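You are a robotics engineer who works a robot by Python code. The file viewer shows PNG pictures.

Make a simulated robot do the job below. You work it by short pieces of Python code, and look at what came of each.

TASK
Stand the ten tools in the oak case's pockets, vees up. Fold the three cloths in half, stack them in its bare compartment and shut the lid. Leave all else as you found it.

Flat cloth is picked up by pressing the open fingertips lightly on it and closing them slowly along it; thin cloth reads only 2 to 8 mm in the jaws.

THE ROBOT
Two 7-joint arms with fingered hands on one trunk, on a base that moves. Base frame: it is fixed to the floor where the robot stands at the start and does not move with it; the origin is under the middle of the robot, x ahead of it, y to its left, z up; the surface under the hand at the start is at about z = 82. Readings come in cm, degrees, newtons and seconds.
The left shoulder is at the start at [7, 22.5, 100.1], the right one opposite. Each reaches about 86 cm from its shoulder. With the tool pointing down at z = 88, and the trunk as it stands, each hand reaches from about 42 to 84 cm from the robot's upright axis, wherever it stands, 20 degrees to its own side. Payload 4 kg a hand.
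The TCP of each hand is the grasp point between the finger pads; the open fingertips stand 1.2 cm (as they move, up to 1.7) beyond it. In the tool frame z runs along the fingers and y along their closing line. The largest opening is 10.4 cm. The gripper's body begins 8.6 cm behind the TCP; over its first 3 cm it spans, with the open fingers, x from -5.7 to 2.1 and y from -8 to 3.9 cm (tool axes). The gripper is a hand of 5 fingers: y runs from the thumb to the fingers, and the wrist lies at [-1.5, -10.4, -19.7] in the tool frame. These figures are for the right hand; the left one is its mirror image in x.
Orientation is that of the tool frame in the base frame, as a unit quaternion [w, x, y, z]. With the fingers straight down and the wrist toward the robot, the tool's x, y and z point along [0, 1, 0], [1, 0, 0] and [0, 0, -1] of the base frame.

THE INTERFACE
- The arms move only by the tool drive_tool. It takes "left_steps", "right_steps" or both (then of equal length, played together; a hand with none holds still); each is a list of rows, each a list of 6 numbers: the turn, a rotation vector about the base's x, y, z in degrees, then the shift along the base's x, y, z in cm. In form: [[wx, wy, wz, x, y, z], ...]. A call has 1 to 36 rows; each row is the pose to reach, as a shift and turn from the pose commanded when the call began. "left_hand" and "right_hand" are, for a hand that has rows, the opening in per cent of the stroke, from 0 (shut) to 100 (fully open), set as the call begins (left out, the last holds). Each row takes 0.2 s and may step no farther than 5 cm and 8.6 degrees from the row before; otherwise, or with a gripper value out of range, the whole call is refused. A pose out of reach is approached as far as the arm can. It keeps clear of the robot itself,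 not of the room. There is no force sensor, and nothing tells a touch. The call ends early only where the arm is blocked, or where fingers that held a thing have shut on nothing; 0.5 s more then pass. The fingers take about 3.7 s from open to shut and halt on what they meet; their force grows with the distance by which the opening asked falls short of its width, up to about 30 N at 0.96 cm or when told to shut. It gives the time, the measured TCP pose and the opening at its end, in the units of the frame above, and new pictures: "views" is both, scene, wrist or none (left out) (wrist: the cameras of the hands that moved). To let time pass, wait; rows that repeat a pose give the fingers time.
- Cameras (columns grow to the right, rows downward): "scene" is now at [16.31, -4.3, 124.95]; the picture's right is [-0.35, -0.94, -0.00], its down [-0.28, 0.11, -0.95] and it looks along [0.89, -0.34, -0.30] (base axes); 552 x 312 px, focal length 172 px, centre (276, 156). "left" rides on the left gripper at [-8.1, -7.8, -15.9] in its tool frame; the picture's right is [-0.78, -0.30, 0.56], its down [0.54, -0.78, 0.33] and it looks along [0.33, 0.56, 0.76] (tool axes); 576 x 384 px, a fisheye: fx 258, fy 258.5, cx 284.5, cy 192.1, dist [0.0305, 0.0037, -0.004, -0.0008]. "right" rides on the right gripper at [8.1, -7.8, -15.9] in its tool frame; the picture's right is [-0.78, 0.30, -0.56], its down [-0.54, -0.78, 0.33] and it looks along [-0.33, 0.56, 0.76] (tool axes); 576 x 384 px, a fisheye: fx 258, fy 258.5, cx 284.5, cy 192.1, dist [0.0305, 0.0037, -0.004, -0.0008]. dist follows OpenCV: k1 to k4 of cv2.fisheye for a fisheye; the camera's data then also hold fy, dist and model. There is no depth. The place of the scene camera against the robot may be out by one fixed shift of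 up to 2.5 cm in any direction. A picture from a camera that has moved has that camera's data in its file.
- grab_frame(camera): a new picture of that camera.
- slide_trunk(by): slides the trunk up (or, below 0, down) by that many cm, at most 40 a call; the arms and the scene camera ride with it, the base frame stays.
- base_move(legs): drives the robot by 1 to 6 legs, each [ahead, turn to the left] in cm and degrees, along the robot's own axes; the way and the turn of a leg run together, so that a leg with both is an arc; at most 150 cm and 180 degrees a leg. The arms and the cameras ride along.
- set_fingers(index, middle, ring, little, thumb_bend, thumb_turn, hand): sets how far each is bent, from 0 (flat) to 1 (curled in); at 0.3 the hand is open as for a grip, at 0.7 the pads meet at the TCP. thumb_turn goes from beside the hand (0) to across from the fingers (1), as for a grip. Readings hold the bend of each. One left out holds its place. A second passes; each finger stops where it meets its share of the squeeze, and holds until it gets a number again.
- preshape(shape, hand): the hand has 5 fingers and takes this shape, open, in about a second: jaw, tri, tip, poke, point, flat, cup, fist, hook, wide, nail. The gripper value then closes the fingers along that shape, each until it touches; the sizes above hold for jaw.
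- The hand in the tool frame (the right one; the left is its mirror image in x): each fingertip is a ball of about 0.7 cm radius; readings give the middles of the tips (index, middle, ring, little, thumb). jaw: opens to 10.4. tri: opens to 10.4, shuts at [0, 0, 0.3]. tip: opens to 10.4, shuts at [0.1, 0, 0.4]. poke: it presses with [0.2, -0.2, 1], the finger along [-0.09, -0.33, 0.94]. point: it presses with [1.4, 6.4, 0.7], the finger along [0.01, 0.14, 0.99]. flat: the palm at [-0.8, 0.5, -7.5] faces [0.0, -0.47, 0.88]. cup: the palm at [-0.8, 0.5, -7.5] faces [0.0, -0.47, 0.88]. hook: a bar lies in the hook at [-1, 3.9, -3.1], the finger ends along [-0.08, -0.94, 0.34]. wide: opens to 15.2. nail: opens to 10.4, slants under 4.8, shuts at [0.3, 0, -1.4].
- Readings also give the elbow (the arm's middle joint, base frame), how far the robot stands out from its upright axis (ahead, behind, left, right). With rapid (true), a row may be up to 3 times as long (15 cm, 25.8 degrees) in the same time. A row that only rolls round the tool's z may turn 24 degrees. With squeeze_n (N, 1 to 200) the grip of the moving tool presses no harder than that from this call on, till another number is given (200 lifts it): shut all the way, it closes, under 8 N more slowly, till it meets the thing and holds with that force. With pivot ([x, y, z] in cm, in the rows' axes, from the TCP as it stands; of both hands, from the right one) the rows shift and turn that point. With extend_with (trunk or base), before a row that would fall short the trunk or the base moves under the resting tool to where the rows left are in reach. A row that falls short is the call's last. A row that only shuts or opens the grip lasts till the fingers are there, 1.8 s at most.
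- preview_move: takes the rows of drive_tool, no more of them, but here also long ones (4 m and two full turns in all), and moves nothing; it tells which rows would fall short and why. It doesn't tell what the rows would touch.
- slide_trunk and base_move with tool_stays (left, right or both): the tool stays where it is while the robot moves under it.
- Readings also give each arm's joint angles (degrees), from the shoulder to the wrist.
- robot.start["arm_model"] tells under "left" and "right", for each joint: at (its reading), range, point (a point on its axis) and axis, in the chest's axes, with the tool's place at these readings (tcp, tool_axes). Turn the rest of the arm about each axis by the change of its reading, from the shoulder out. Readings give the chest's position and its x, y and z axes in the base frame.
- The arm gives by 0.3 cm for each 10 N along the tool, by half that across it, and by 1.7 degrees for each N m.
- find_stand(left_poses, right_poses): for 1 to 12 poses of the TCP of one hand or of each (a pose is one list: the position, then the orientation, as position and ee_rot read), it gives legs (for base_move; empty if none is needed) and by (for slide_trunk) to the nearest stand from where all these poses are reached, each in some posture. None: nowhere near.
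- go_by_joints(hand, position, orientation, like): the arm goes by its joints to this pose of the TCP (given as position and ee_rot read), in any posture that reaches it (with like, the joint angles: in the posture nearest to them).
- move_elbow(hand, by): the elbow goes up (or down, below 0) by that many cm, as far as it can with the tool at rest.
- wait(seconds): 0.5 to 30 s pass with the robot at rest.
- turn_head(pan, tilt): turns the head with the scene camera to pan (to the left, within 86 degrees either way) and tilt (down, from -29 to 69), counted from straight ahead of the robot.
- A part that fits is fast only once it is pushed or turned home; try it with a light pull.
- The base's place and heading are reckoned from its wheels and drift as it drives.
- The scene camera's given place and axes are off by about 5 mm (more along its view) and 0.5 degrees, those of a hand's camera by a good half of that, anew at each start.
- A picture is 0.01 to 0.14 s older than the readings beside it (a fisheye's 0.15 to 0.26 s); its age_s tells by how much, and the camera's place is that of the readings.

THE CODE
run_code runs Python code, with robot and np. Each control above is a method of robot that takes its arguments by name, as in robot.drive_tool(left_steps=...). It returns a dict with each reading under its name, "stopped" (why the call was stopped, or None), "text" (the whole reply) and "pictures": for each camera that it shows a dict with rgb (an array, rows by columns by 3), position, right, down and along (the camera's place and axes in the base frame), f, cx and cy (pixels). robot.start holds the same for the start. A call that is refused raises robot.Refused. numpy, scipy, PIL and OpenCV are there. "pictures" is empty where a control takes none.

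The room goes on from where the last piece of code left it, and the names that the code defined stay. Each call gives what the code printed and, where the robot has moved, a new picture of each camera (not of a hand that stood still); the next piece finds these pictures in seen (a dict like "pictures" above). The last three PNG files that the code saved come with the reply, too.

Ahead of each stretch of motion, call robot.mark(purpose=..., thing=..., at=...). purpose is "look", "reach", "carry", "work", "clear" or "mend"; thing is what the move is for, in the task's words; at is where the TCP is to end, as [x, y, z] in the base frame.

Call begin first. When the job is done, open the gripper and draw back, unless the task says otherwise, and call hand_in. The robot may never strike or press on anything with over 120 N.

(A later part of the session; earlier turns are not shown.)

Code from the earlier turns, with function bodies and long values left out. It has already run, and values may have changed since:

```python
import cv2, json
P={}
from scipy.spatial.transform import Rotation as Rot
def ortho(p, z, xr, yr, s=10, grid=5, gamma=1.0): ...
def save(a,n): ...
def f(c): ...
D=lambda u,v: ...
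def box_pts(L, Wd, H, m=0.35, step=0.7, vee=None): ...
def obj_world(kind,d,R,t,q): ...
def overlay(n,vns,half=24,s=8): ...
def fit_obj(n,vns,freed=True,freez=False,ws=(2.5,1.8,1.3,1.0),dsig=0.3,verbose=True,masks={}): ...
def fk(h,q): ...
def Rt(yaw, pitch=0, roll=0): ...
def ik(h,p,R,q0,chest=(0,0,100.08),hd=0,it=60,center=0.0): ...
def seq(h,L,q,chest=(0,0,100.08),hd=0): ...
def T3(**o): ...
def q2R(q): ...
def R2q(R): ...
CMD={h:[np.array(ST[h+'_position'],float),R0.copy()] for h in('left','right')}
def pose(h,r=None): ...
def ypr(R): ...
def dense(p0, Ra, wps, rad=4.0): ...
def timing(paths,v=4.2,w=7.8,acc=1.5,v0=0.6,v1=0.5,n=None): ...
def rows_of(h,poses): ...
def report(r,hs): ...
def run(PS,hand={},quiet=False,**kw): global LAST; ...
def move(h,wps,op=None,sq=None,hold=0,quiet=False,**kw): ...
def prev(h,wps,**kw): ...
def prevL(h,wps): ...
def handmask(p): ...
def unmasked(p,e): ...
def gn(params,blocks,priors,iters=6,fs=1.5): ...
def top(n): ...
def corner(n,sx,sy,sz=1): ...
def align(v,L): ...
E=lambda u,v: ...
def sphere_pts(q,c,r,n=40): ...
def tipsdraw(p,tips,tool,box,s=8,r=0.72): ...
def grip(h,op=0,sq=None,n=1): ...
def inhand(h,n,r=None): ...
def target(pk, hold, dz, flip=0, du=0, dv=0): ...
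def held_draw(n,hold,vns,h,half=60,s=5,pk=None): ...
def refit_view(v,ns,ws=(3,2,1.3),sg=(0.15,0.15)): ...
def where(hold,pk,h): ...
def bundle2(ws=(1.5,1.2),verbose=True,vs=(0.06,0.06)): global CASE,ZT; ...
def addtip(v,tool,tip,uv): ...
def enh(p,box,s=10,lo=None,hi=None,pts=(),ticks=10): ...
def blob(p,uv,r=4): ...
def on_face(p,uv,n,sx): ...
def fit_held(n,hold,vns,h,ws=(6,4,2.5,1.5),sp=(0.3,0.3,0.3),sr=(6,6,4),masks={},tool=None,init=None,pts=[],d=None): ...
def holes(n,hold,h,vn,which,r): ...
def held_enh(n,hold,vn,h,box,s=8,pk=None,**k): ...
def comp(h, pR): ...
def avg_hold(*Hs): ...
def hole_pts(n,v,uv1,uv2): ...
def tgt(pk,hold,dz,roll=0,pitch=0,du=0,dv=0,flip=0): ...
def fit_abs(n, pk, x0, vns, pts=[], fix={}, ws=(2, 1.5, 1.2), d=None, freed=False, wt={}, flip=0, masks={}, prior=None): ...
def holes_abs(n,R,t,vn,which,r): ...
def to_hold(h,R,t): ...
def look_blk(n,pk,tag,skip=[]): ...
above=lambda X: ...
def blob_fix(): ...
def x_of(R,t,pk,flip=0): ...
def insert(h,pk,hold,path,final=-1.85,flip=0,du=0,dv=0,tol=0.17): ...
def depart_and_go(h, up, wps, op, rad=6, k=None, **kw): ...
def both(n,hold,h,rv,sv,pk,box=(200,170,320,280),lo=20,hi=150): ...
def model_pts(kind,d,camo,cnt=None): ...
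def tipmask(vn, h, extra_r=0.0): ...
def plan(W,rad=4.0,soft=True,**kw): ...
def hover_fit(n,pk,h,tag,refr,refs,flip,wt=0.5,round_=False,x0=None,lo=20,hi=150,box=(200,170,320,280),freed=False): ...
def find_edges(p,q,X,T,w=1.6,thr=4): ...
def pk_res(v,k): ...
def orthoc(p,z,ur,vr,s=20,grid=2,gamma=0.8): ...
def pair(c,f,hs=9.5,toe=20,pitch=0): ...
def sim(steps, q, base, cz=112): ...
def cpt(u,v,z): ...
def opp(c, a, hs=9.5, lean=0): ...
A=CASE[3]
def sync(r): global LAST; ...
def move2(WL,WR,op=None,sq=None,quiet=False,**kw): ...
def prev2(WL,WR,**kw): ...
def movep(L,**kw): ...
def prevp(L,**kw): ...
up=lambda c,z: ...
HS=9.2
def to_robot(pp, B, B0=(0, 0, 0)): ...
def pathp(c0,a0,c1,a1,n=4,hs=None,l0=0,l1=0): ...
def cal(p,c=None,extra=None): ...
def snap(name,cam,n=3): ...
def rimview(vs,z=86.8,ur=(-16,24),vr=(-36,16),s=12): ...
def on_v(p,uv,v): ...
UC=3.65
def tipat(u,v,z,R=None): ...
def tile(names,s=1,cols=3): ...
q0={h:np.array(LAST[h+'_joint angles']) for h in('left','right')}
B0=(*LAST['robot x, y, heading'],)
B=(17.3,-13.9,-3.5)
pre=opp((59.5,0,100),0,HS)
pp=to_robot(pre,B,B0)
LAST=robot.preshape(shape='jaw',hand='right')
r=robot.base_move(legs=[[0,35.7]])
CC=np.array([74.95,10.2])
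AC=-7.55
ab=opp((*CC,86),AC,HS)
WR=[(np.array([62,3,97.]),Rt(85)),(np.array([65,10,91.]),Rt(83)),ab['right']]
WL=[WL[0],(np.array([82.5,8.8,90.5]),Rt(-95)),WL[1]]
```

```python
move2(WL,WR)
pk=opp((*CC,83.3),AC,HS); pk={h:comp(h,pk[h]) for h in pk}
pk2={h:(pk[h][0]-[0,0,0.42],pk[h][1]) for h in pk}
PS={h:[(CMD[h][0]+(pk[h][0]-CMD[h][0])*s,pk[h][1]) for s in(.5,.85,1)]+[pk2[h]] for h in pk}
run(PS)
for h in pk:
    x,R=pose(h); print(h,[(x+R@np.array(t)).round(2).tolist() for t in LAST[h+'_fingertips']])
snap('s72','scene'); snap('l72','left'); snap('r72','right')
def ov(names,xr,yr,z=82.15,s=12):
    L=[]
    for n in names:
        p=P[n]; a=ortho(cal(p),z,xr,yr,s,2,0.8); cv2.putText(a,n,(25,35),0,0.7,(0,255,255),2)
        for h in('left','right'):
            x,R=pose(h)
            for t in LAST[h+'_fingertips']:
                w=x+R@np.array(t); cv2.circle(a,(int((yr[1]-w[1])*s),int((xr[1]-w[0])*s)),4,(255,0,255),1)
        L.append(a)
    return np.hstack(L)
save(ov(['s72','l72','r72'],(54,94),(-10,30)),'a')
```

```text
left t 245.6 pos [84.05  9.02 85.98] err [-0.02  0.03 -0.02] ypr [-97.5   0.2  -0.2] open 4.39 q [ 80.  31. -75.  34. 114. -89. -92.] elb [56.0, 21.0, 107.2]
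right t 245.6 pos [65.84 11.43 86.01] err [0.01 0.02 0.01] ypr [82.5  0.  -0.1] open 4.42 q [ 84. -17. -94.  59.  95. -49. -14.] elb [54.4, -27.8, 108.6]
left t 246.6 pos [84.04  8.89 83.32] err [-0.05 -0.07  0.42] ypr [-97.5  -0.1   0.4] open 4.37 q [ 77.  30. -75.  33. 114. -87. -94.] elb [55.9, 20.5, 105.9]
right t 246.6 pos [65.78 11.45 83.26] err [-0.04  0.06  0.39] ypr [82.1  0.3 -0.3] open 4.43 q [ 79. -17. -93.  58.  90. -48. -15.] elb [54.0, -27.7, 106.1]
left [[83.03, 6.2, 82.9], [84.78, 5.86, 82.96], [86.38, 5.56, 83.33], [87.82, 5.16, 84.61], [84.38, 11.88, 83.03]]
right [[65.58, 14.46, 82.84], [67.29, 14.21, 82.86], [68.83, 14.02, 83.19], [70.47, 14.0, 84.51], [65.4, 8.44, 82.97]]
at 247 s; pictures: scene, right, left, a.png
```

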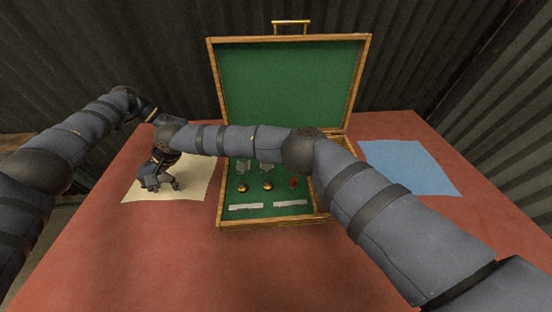

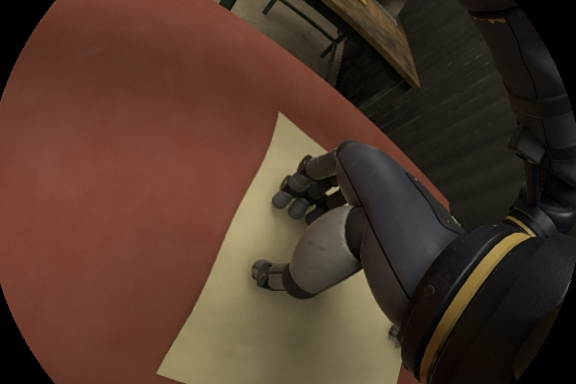

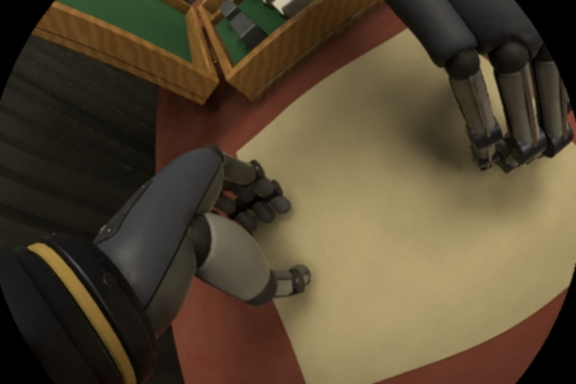

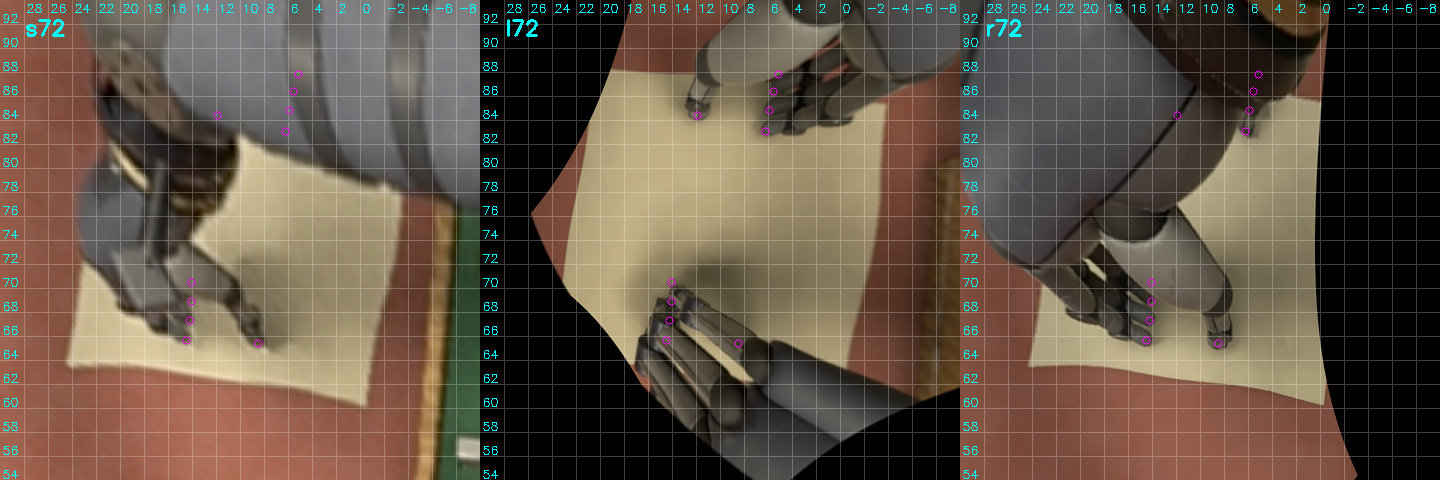

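```python
robot.mark(purpose='work',thing='cream cloth',at=[84.05,8.9,83.3])
run({h:[tuple(CMD[h])] for h in('left','right')},{'left':0,'right':0},squeeze_n=7)
snap('s73','scene'); snap('l73','left'); snap('r73','right')
save(ov(['s73','l73','r73'],(54,94),(-10,30)),'a')
```

```text
left t 249.9 pos [84.08  8.69 83.34] err [-0.01 -0.27  0.44] ypr [-97.7   0.3   0.4] open 0.51 q [ 77.  29. -75.  32. 114. -87. -94.] elb [56.0, 20.3, 105.9]
right t 249.9 pos [65.77 11.53 83.31] err [-0.05  0.14  0.44] ypr [82.3  0.4 -0.1] open 0.54 q [ 79. -17. -93.  57.  90. -48. -15.] elb [53.9, -27.6, 106.0]
STOPPED: stopped in row 1 (right hand): the held thing left the tool; the commanded pose is now the measured one
time: 249.9
left_position: [84.08, 8.69, 83.34]
left_ee_rot: [0.003, 0.998, -0.067, 0.003]
left_opening: 0.51
left_shape: jaw
left_bend: [0.63, 0.66, 0.68, 0.68, 0.7, 1.0]
left_fingertips: [[-0.62, 1.71, 0.27], [1.11, 1.27, 0.37], [2.8, 1.07, -0.03], [4.21, 1.22, -1.19], [-0.11, 0.3, 0.2]]
left_joint angles: [77.2, 29.4, -74.6, 32.4, 113.9, -87.1, -94.3]
left_elbow: [56.0, 20.3, 105.9]
right_position: [65.77, 11.53, 83.31]
right_ee_rot: [0.001, 0.067, 0.998, 0.003]
right_opening: 0.54
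right_shape: jaw
right_bend: [0.57, 0.72, 0.72, 0.72, 0.7, 1.0]
right_fingertips: [[0.53, 2.5, 0.35], [-1.05, 
Traceback (most recent call last):
  File "code104", line 2, in <module>
    run({h:[tuple(CMD[h])] for h in('left','right')},{'left':0,'right':0},squeeze_n=7)
    ~~~^^^^^^^^^^^^^^^^^^^^^^^^^^^^^^^^^^^^^^^^^^^^^^^^^^^^^^^^^^^^^^^^^^^^^^^^^^^^^^^
  File "code11", line 71, in run
    raise RuntimeError('stopped: '+str(r['stopped']))
RuntimeError: stopped: stopped in row 1 (right hand): the held thing left the tool; the commanded pose is now the measured one
at 250 s; pictures: scene, right, left
```

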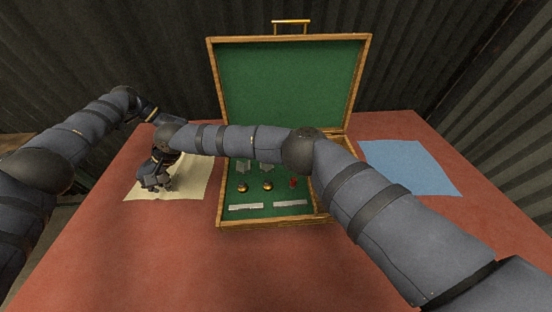

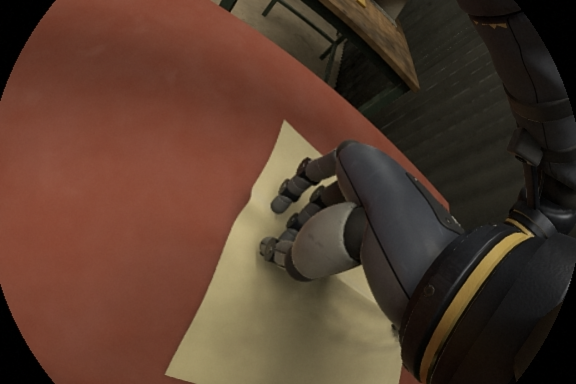

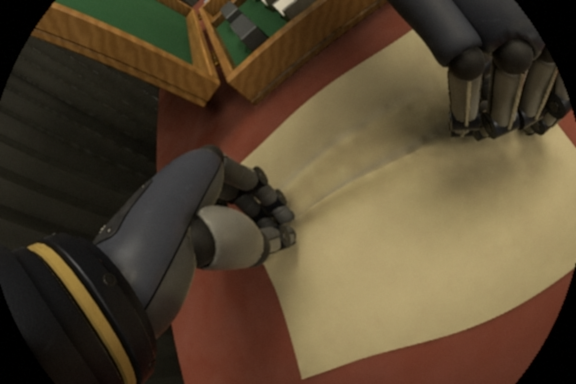

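```python
print(LAST['text'])
for h in ('left','right'):
    x,R=pose(h); print(h,[(x+R@np.array(t)).round(2).tolist() for t in LAST[h+'_fingertips']])
snap('s73','scene'); snap('l73','left',5); snap('r73','right',5)
save(ov(['s73','l73','r73'],(54,94),(-10,30)),'a')
save(np.hstack([enh(P['l73'],(220,140,350,280),6),enh(P['r73'],(220,160,350,300),6)]),'b')
```

```text
time: 249.9
left_position: [84.08, 8.69, 83.34]
left_ee_rot: [0.003, 0.998, -0.067, 0.003]
left_opening: 0.51
left_shape: jaw
left_bend: [0.63, 0.66, 0.68, 0.68, 0.7, 1.0]
left_fingertips: [[-0.62, 1.71, 0.27], [1.11, 1.27, 0.37], [2.8, 1.07, -0.03], [4.21, 1.22, -1.19], [-0.11, 0.3, 0.2]]
left_joint angles: [77.2, 29.4, -74.6, 32.4, 113.9, -87.1, -94.3]
left_elbow: [56.0, 20.3, 105.9]
right_position: [65.77, 11.53, 83.31]
right_ee_rot: [0.001, 0.067, 0.998, 0.003]
right_opening: 0.54
right_shape: jaw
right_bend: [0.57, 0.72, 0.72, 0.72, 0.7, 1.0]
right_fingertips: [[0.53, 2.5, 0.35], [-1.05, -0.11, 0.41], [-2.7, -0.01, -0.02], [-4.38, 0.17, -1.23], [0.12, -0.93, 0.32]]
right_joint angles: [79.1, -17.0, -92.7, 57.4, 90.0, -48.5, -15.1]
right_elbow: [53.9, -27.6, 106.0]
left joints allow a turn about the tool's z of: [0.0, -200.0]
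right joints allow a turn about the tool's z of: [50.0, -10.0]
trunk travel left (down, up): [-61.5, 32.5]
robot x, y, heading: [17.27, -14.06, -4.1]
stands out: [71.0, 27.0, 44.0, 31.0]
chest position: [17.35, -14.08, 111.94]
chest axes: [[0.9975, -0.0711, 0.0006], [0.0711, 0.9975, 0.0005], [-0.0007, -0.0004, 1.0]]
head pan, tilt: [-5.0, 48.0]
stopped in row 1 (right hand): the held thing left the tool; the commanded pose is now the measured one
left [[83.24, 7.08, 83.08], [85.01, 7.28, 82.98], [86.71, 7.26, 83.39], [88.08, 6.93, 84.56], [83.93, 8.41, 83.14]]
right [[65.58, 14.08, 82.97], [66.8, 11.28, 82.9], [68.44, 11.16, 83.33], [70.13, 11.11, 84.55], [65.53, 10.63, 82.98]]
at 250 s; pictures: a.png, b.png
```

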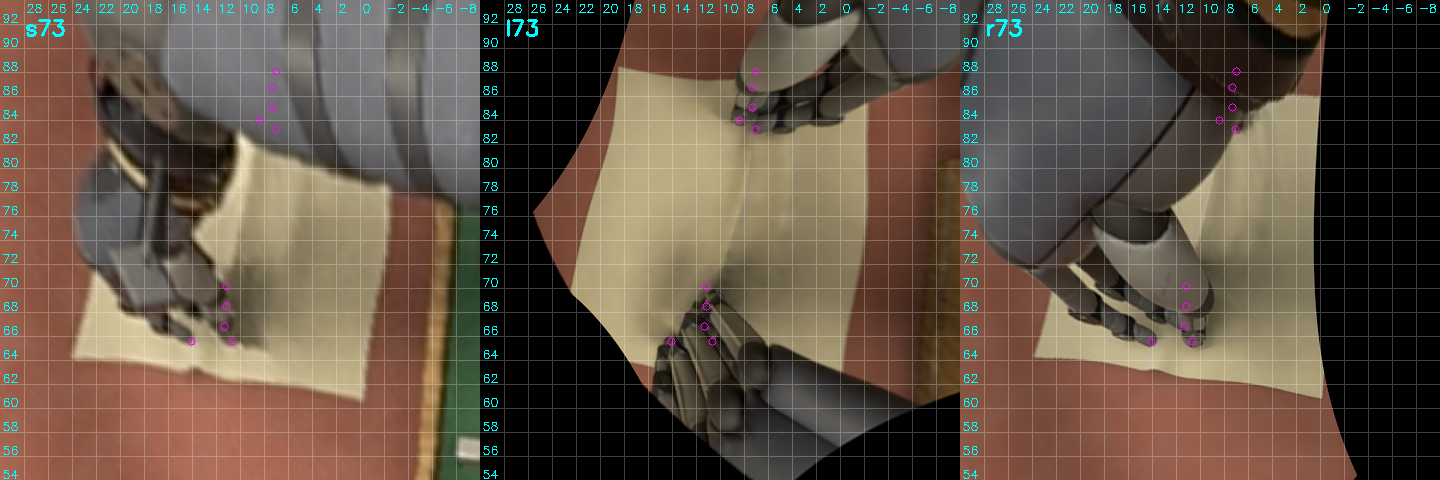

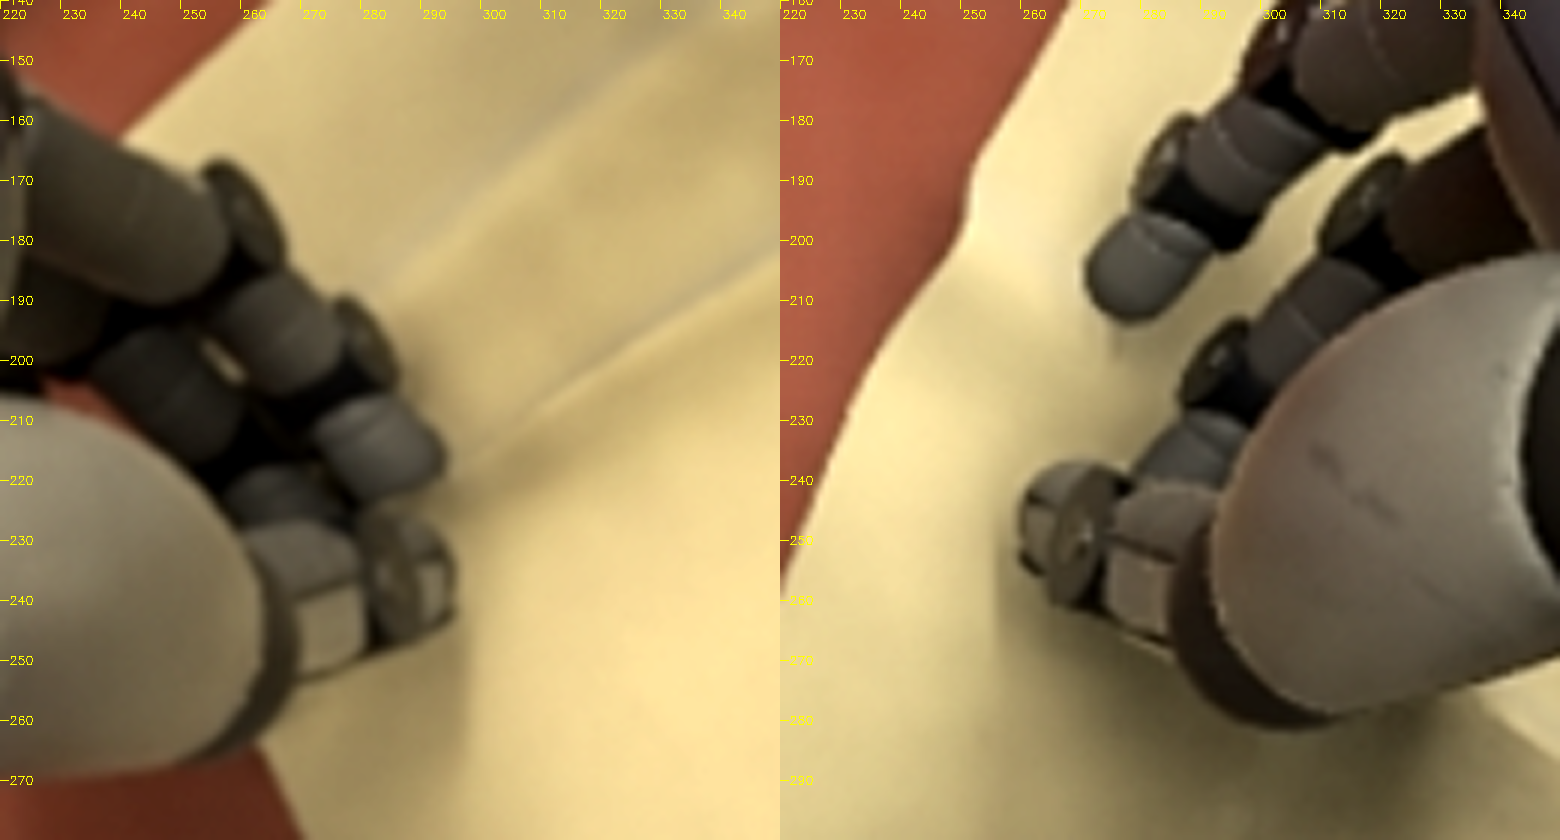

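```python
robot.mark(purpose='mend',thing='cream cloth',at=[84.05,8.95,83.3])
def oppt(c,a,hs,tl,lean=0):
    pp=opp(c,a,hs,lean); return {h:(p,R@Rot.from_euler('x',tl,degrees=True).as_matrix()) for h,(p,R) in pp.items()}
t=oppt((*CC,83.3),AC,HS,-1.0)
for h in t: print(h,[(t[h][0]+t[h][1]@np.array(x)).round(2)[2] for x in ([0,3.3,0],[0,-3.3,0])])
```

```text
left [np.float64(83.36), np.float64(83.24)]
right [np.float64(83.36), np.float64(83.24)]
at 250 s; pictures: none, as the robot has not moved
```

```python
u=oppt((*CC,84.3),AC,HS,-0.9)
run({h:[u[h]]*2 for h in u},quiet=True)
run({h:[u[h]]*7 for h in u},{'left':55,'right':55},squeeze_n=14)
pk=oppt((*CC,83.02),AC,HS,-0.9); pk={h:comp(h,pk[h]) for h in pk}
run({h:[(pk[h][0]+[0,0,dz],pk[h][1]) for dz in(0.45,0.1,0)] for h in pk})
for h in pk:
    x,R=pose(h); print(h,[(x+R@np.array(t)).round(2).tolist() for t in LAST[h+'_fingertips']])
snap('l74','left'); snap('r74','right')
save(ov(['l74','r74'],(54,94),(-10,30)),'a')
```

```text
left t 253.0 pos [84.14  9.15 84.16] err [ 0.07  0.16 -0.14] ypr [-97.7   0.8  -0.2] open 5.57 q [ 78.  29. -74.  31. 114. -89. -94.] elb [56.2, 20.2, 106.3]
right t 253.0 pos [65.86 11.44 84.13] err [ 0.03  0.03 -0.17] ypr [82.3  0.8  0.1] open 5.78 q [ 80. -16. -92.  59.  90. -49. -14.] elb [54.1, -28.0, 106.4]
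left t 254.1 pos [84.03  8.94 83.33] err [0.03 0.11 0.17] ypr [-97.3   0.7   0. ] open 5.69 q [ 77.  29. -74.  32. 114. -88. -94.] elb [56.0, 20.3, 105.8]
right t 254.1 pos [65.74 11.41 83.26] err [-0.06  0.03  0.07] ypr [82.3  0.6 -0.1] open 5.69 q [ 79. -16. -92.  58.  90. -48. -15.] elb [54.0, -27.9, 105.8]
left [[82.99, 5.46, 82.95], [84.66, 5.2, 82.93], [86.19, 5.05, 83.39], [87.83, 4.59, 84.57], [84.67, 12.63, 82.96]]
right [[65.6, 15.05, 82.92], [67.31, 14.77, 83.01], [69.05, 14.63, 83.28], [70.41, 14.58, 84.49], [65.3, 7.82, 82.92]]
at 254 s; pictures: scene, right, left, a.png
```

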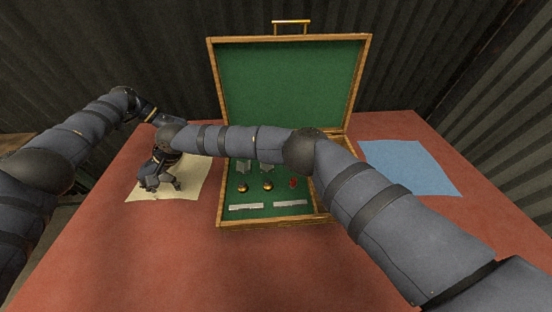

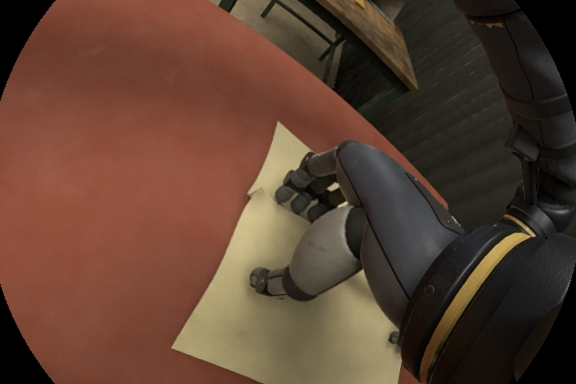

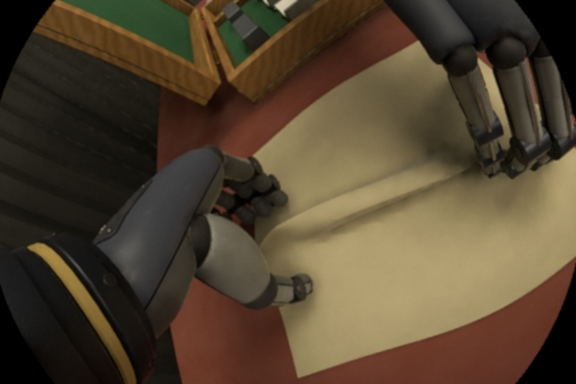

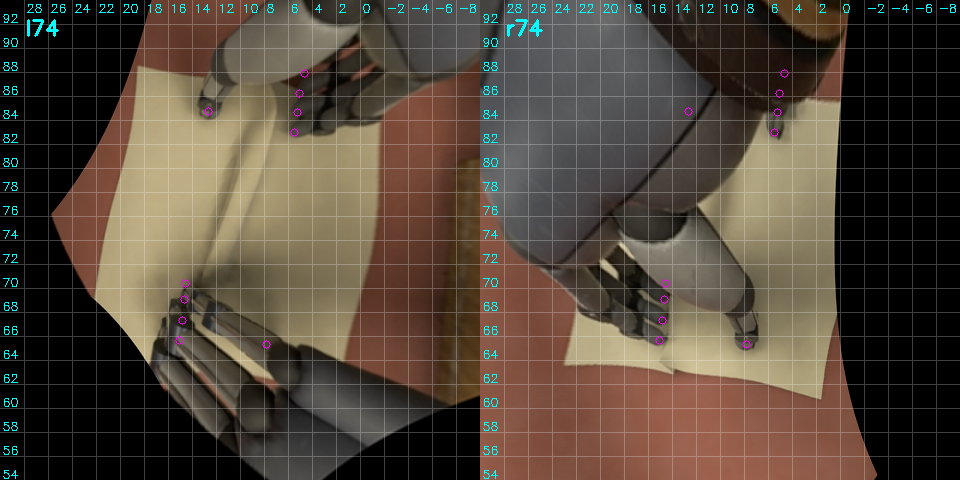

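```python
snap('l74','left',6); snap('r74','right',6)
save(np.hstack([enh(P['l74'],(230,130,520,320),3),enh(P['r74'],(200,110,390,300),3)]),'b')
save(np.hstack([ortho(cal(P['r74']),82.15,(58,72),(-2,26),30,1,0.9)]),'a')
save(np.hstack([ortho(cal(P['l74']),82.15,(64,92),(-4,24),26,1,0.9)]),'c')
```

```text
at 254 s; pictures: b.png, a.png, c.png
```

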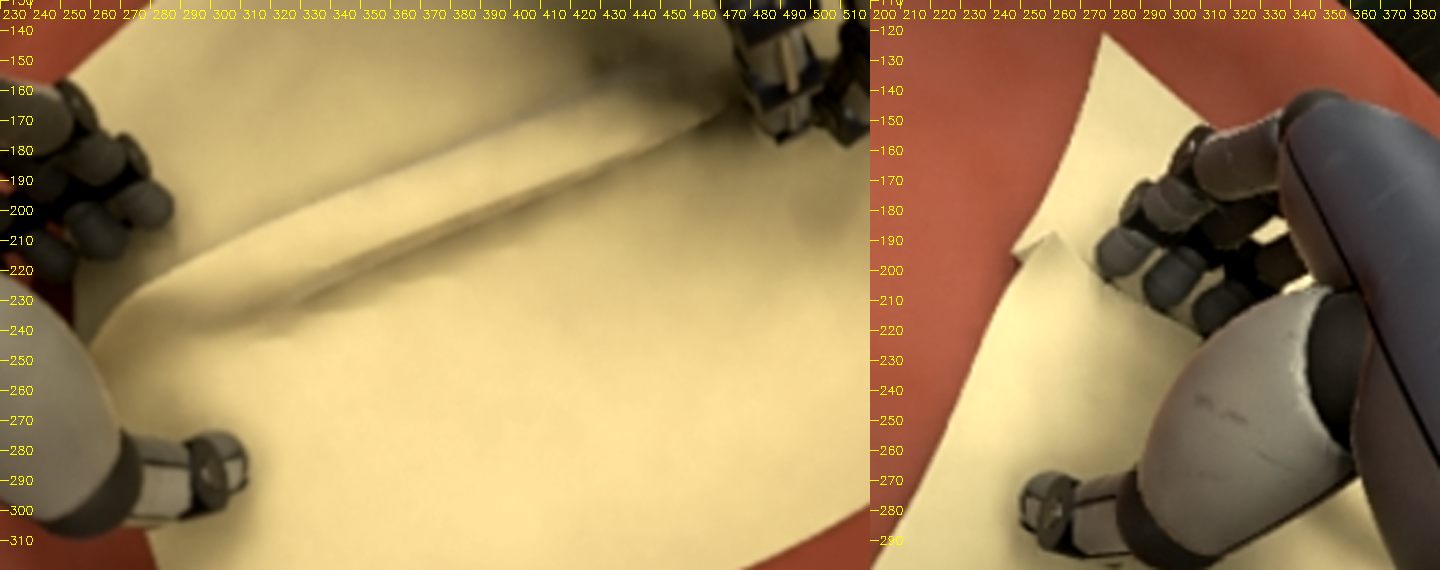

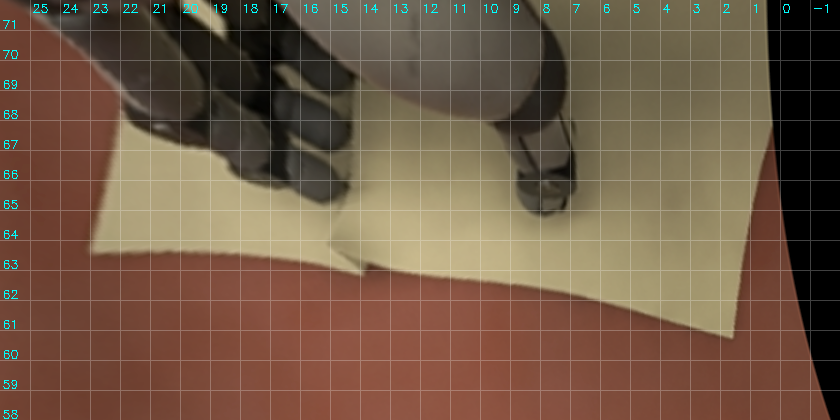

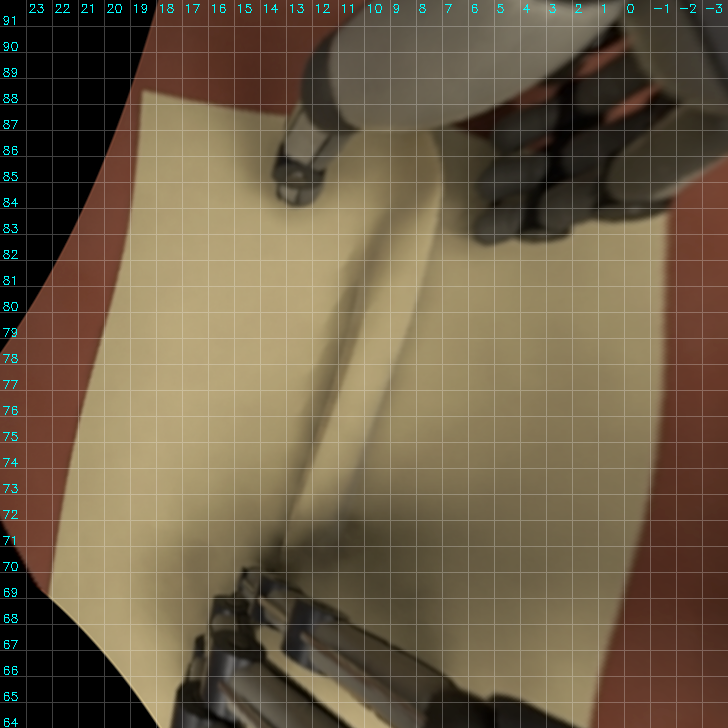

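```python
sh={'left':np.array([0,0.05,0]),'right':np.array([0.05,0.45,0])}
run({h:[(pk[h][0]+[0,0,0.55],pk[h][1])]*2 for h in pk},quiet=True)
run({h:[(pk[h][0]+sh[h]*f+[0,0,0.55],pk[h][1]) for f in(.2,.4,.6,.8,1,1)]+[(pk[h][0]+sh[h]+[0,0,dz],pk[h][1]) for dz in(.2,-0.08)] for h in pk},{'left':33,'right':37},squeeze_n=14)
for h in pk:
    x,R=pose(h); print(h,[(x+R@np.array(t)).round(2).tolist() for t in LAST[h+'_fingertips']])
snap('l75','left'); snap('r75','right')
save(ov(['l75','r75'],(56,92),(-6,28),s=20),'a')
```

```text
left t 257.9 pos [84.05  9.02 83.36] err [0.05 0.14 0.28] ypr [-97.1   0.6   0. ] open 3.46 q [ 77.  29. -74.  31. 113. -88. -94.] elb [56.0, 20.3, 105.8]
right t 257.9 pos [65.82 11.87 83.27] err [-0.03  0.04  0.16] ypr [82.2  0.8 -0.1] open 3.95 q [ 78. -17. -92.  57.  89. -48. -16.] elb [53.8, -27.4, 105.7]
left [[83.16, 6.7, 82.94], [84.75, 6.59, 83.02], [86.35, 6.28, 83.35], [87.92, 5.86, 84.51], [84.35, 11.46, 82.98]]
right [[65.56, 14.53, 82.87], [67.29, 14.44, 82.9], [68.9, 14.08, 83.2], [70.5, 14.09, 84.52], [65.4, 9.28, 82.91]]
at 258 s; pictures: scene, right, left, a.png
```

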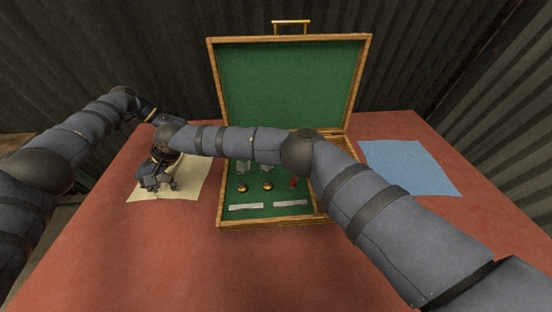

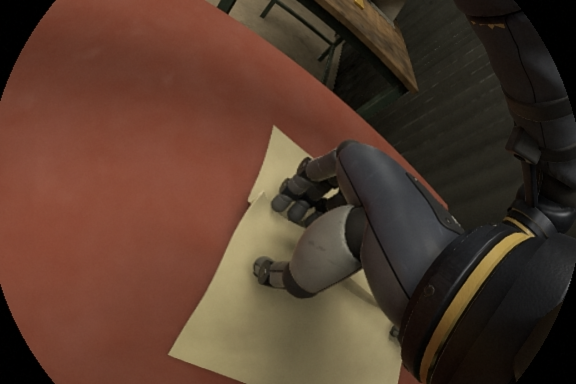

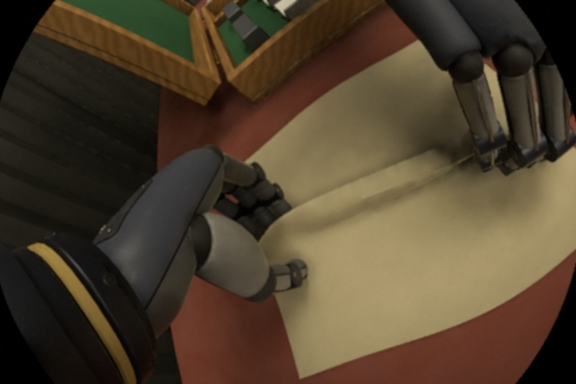

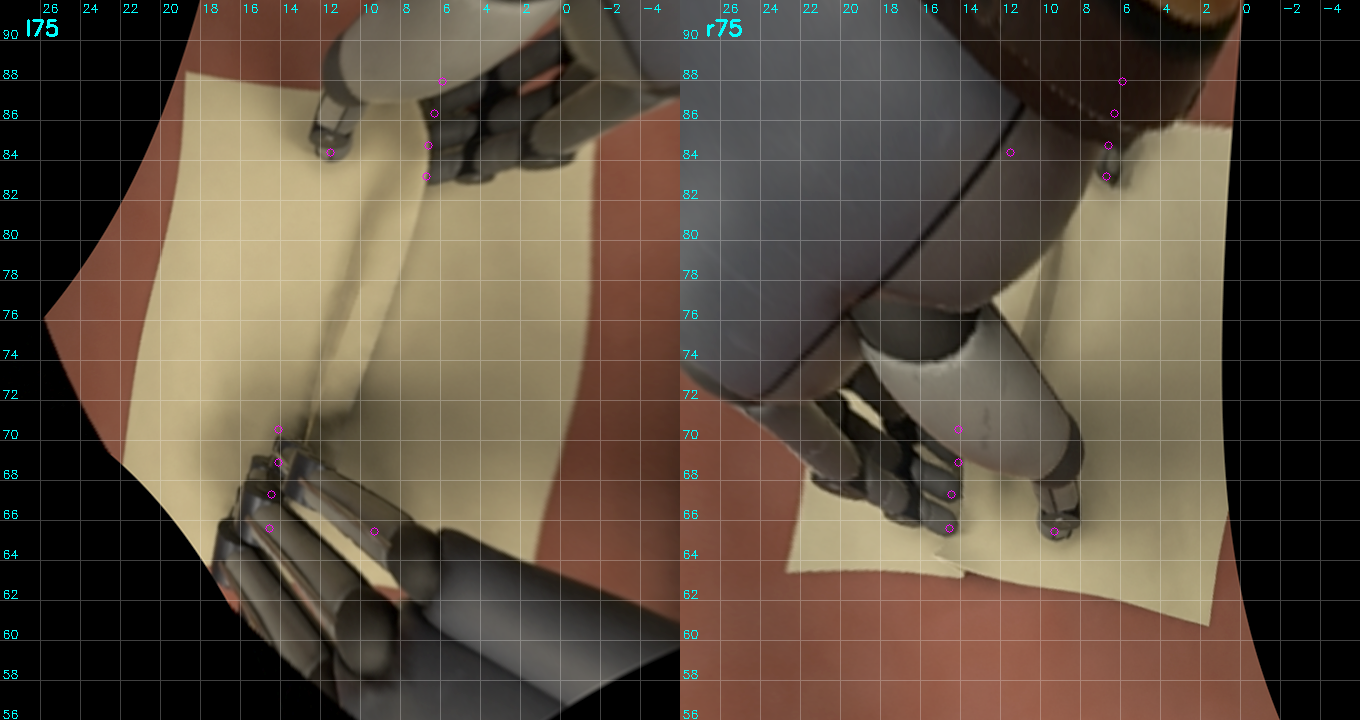

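```python
robot.mark(purpose='work',thing='cream cloth',at=[84.05,9.0,83.3])
try:
    run({h:[tuple(CMD[h])] for h in('left','right')},{'left':0,'right':0},squeeze_n=16)
except RuntimeError as e: print(e)
for h in pk:
    x,R=pose(h); print(h,[(x+R@np.array(t)).round(2).tolist() for t in LAST[h+'_fingertips']])
snap('l76','left',4); snap('r76','right',4)
save(ov(['l76','r76'],(56,92),(-6,28),s=20),'a')
save(np.hstack([enh(P['l76'],(230,130,520,320),3),enh(P['r76'],(200,110,390,300),3)]),'b')
```

```text
left t 260.5 pos [83.99  9.07 83.26] err [-0.01  0.19  0.18] ypr [-97.2   0.7   0.2] open 0.3 q [ 77.  30. -74.  32. 113. -88. -94.] elb [55.9, 20.4, 105.8]
right t 260.5 pos [65.94 11.92 83.26] err [0.09 0.09 0.15] ypr [82.2  0.9 -0.2] open 0.21 q [ 78. -17. -92.  56.  89. -48. -16.] elb [53.8, -27.4, 105.7]
left [[83.41, 9.06, 82.98], [85.05, 8.51, 83.05], [86.8, 8.7, 83.27], [88.2, 8.3, 84.54], [84.17, 10.51, 83.1]]
right [[65.48, 12.16, 83.0], [66.89, 11.93, 82.89], [68.74, 11.38, 83.23], [70.13, 11.47, 84.44], [65.64, 10.64, 83.03]]
at 261 s; pictures: scene, right, left, a.png, b.png
```

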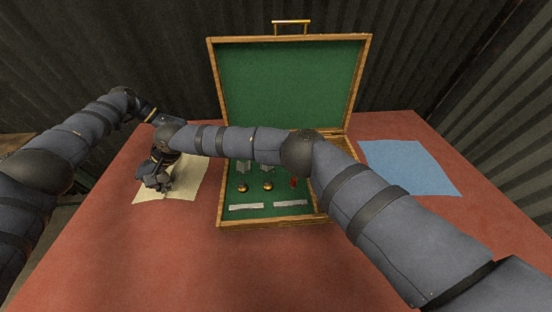

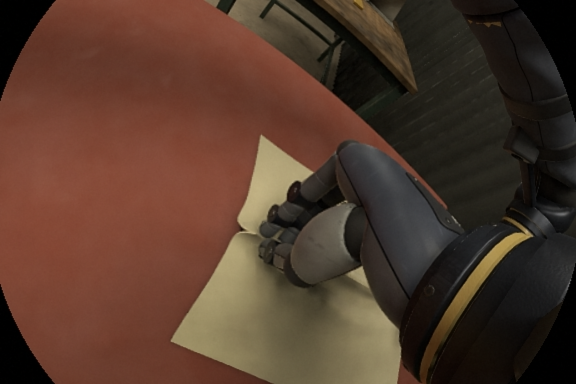

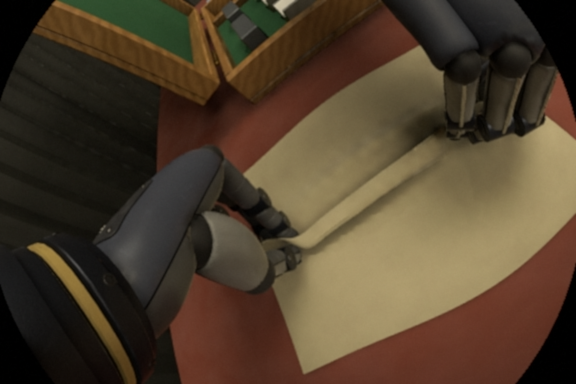

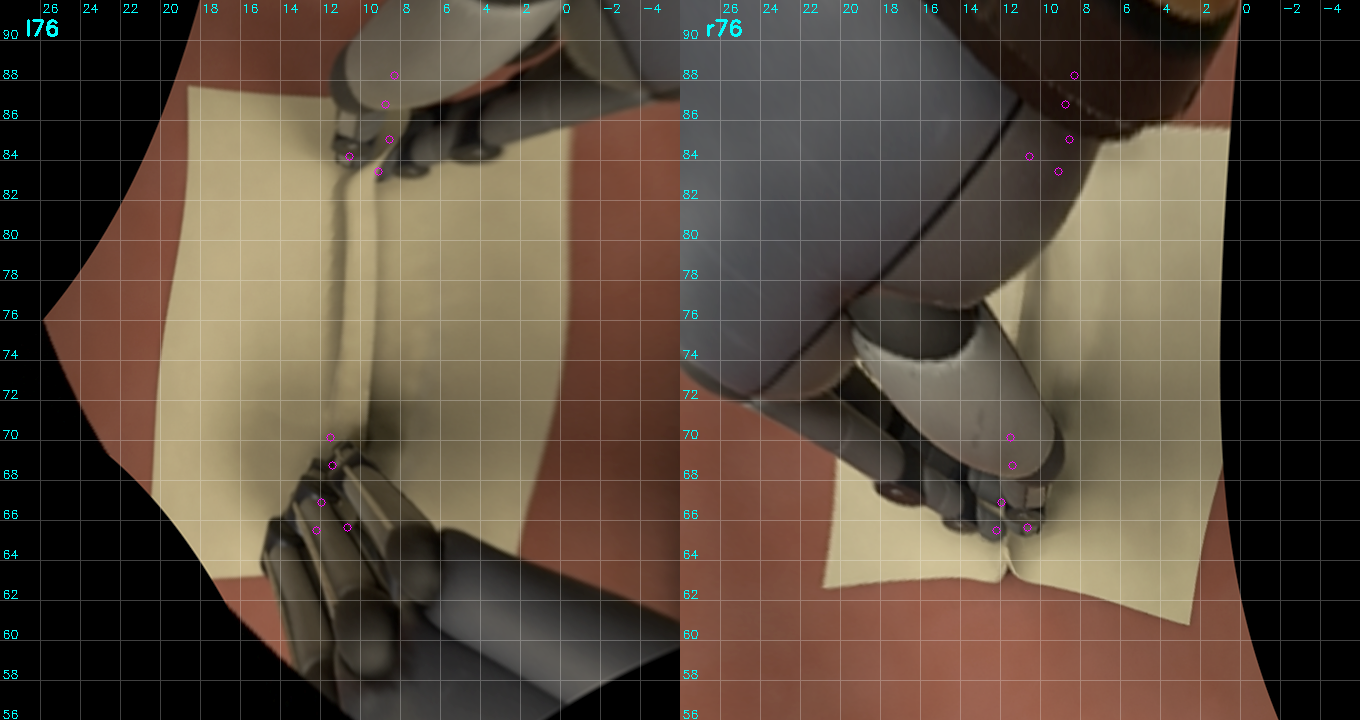

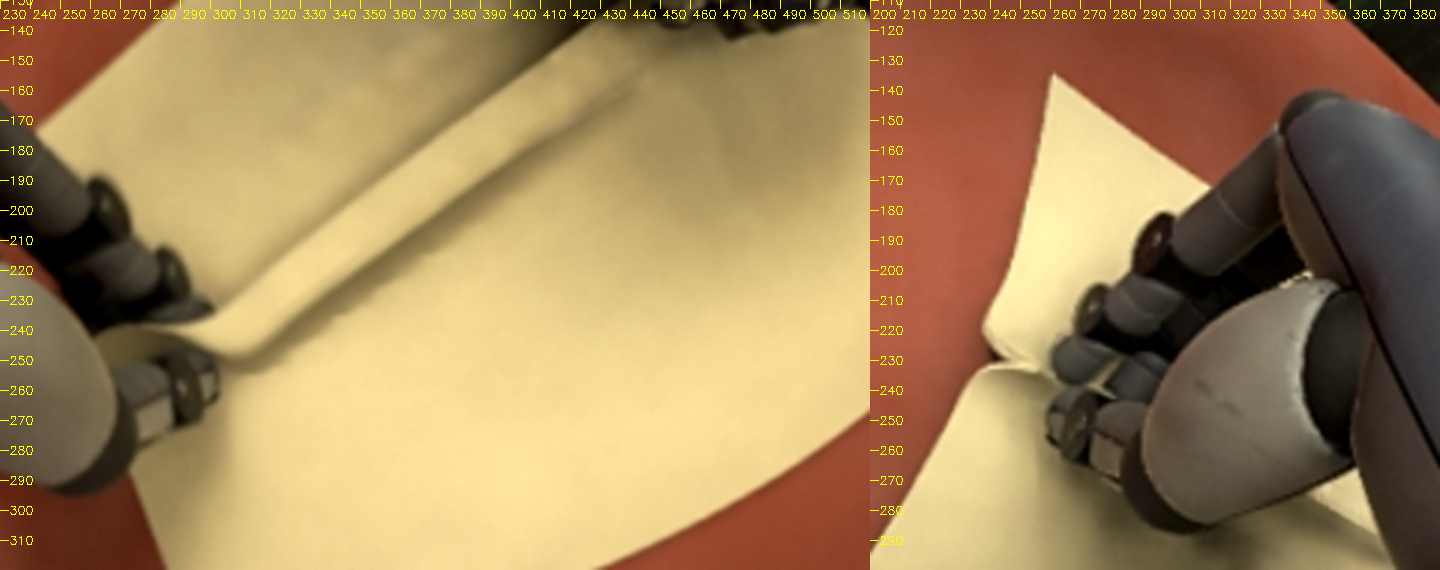

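```python
B0=tuple(LAST['robot x, y, heading']); B=(17.3,-14,-39.2)
q0={h:np.array(LAST[h+'_joint angles']) for h in('left','right')}
c0=(pose('left')[0]+pose('right')[0])/2; print(c0, np.linalg.norm(pose('left')[0]-pose('right')[0]))
a0=np.degrees(np.arctan2(*(pose('left')[0]-pose('right')[0])[1::-1])); print(a0)
L=[opp((c0[0],c0[1],88),a0,HS),opp((c0[0]-0.5,c0[1],94),a0,HS),opp((70,8,100),-3,HS),opp((65,2,102),7,HS),opp((62.5,-6,102),16,HS)]
tr=to_robot(L[-1],B0,B); print({h:tr[h][0].round(1) for h in tr})
st=[(str(i),p,B0) for i,p in enumerate(L)]+[('turned',tr,B),('start',opp(cpt(UC,-28.8,100.5),A,HS),B),('end',opp(cpt(UC,-17.8,86),A,HS,5),B),('end2',opp(cpt(UC,-16.7,87),A,HS,15),B)]
sim(st,{h:q.copy() for h,q in q0.items()},None)
prevp(L)
```

```text
[74.965 10.495 83.26 ] 18.273614858587774
-8.972626614896393
{'left': array([ 67.6, -36.5, 102. ]), 'right': array([ 50.2, -30.5, 102. ])}
0          | l [80, 29, -69, 33, 109, -93, -92] e0 el[56, 20, 108] | r [81, -17, -86, 58, 86, -55, -12] e0 el[54, -27, 107]
1          | l [86, 32, -72, 37, 113, -96, -87] e0 el[56, 22, 111] | r [88, -17, -84, 60, 91, -58, -9] e0 el[54, -28, 111]
2          | l [89, 43, -73, 62, 116, -91, -66] e0 el[53, 27, 112] | r [95, -9, -81, 76, 96, -62, -6] e0 el[55, -32, 115]
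3          | l [89, 50, -70, 85, 113, -81, -42] e0 el[50, 30, 112] | r [93, 4, -77, 94, 101, -67, -10] e0 el[56, -39, 114]
4          | l [88, 48, -71, 98, 104, -73, -20] e0 el[51, 30, 112] | r [89, 18, -71, 107, 107, -73, -20] e0 el[54, -47, 112]
turned     | l [88, 48, -70, 98, 104, -74, -20] e0 el[70, 2, 112] | r [89, 18, -71, 107, 107, -73, -20] e0 el[28, -62, 112]
start      | l [90, 27, -74, 74, 91, -68, -9] e0 el[69, -10, 112] | r [89, 27, -73, 83, 121, -91, -64] e0 el[23, -65, 112]
end        | l [68, 49, -72, 96, 85, -51, -13] e0 el[69, 3, 104] | r [76, 19, -82, 94, 103, -74, -54] e0 el[27, -62, 105]
end2       | l [60, 54, -65, 100, 89, -43, -20] e0 el[67, 7, 102] | r [82, 14, -87, 95, 98, -76, -45] e0 el[30, -61, 108]
14 every row is in reach
left
at 261 s; pictures: scene
```

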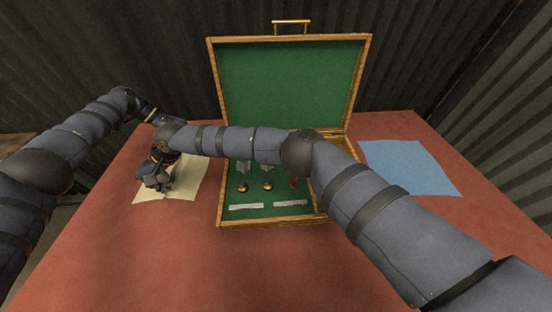

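```python
HS=9.15
robot.mark(purpose='carry',thing='cream cloth',at=cpt(UC+HS,-17.3,86.3).round(1).tolist())
L=[opp((c0[0],c0[1],88),a0+0.7,HS),opp((c0[0]-0.5,c0[1],94),a0+0.7,HS),opp((70,8,100),-3,HS),opp((65,2,102),7,HS),opp((62.5,-6,102),16,HS)]
PS=plan({h:[p[h] for p in L] for h in('left','right')},v=2.6)
for h in PS: PS[h]=[(CMD[h][0]+[0,0,dz],CMD[h][1]) for dz in(0.4,1.1)]+PS[h]
print(len(PS['left']),[round(p[0][2],1) for p in PS['left']])
run(PS,{'left':0,'right':0},squeeze_n=20)
snap('s77','scene'); snap('l77','left',4); snap('r77','right',4)
```

```text
20 [np.float64(83.5), np.float64(84.2), np.float64(84.2), np.float64(86.2), np.float64(88.4), np.float64(90.6), np.float64(92.8), np.float64(94.8), np.float64(96.6), np.float64(98.3), np.float64(99.7), np.float64(100.6), np.float64(101.3), np.float64(101.7), np.float64(101.9), np.float64(102.0), np.float64(102.0), np.float64(102.0), np.float64(102.0), np.float64(102.0)]
left t 265.5 pos [ 71.36  -3.34 101.86] err [ 0.06  0.14 -0.14] ypr [-73.8  -0.1  -0.2] open 0.0 q [ 92.  49. -75.  98. 106. -71. -21.] elb [50.6, 29.9, 113.2]
right t 265.5 pos [ 53.76  -8.49 101.84] err [ 0.06  0.03 -0.16] ypr [105.6  -0.2   0.5] open 0.0 q [ 96.  19. -79. 107. 112. -66. -22.] elb [53.7, -48.2, 115.5]
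at 267 s; pictures: scene, right, left
```

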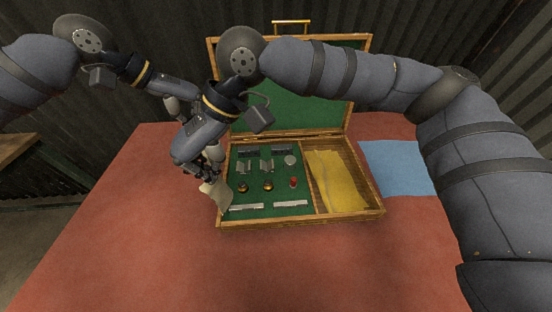

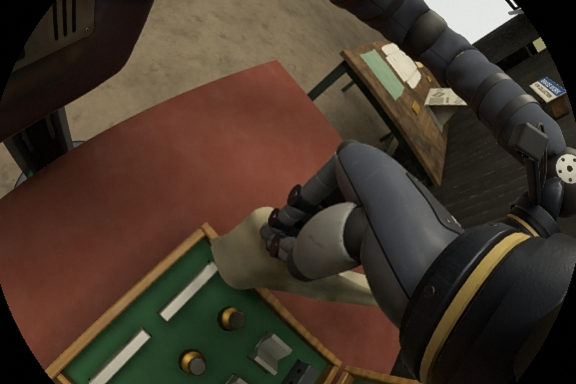

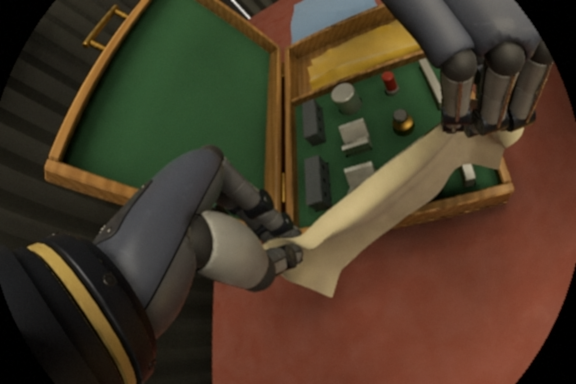

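```python
r=robot.base_move(legs=[[0,-35]]); sync(r); print(r['stopped'],r['robot x, y, heading'],pose('left')[0],pose('right')[0],r['left_opening'],r['right_opening'])
snap('s78','scene'); snap('l78','left',4); snap('r78','right',4)
P['s78']['extra']=P['s46']['extra']
save(rimview(['s78','l78','r78']),'a')
```

```text
None [17.3, -14.36, -38.7] [ 67.72 -36.22 101.82] [ 50.37 -30.3  101.86] 0.0 0.0
at 274 s; pictures: scene, right, left, a.png
```

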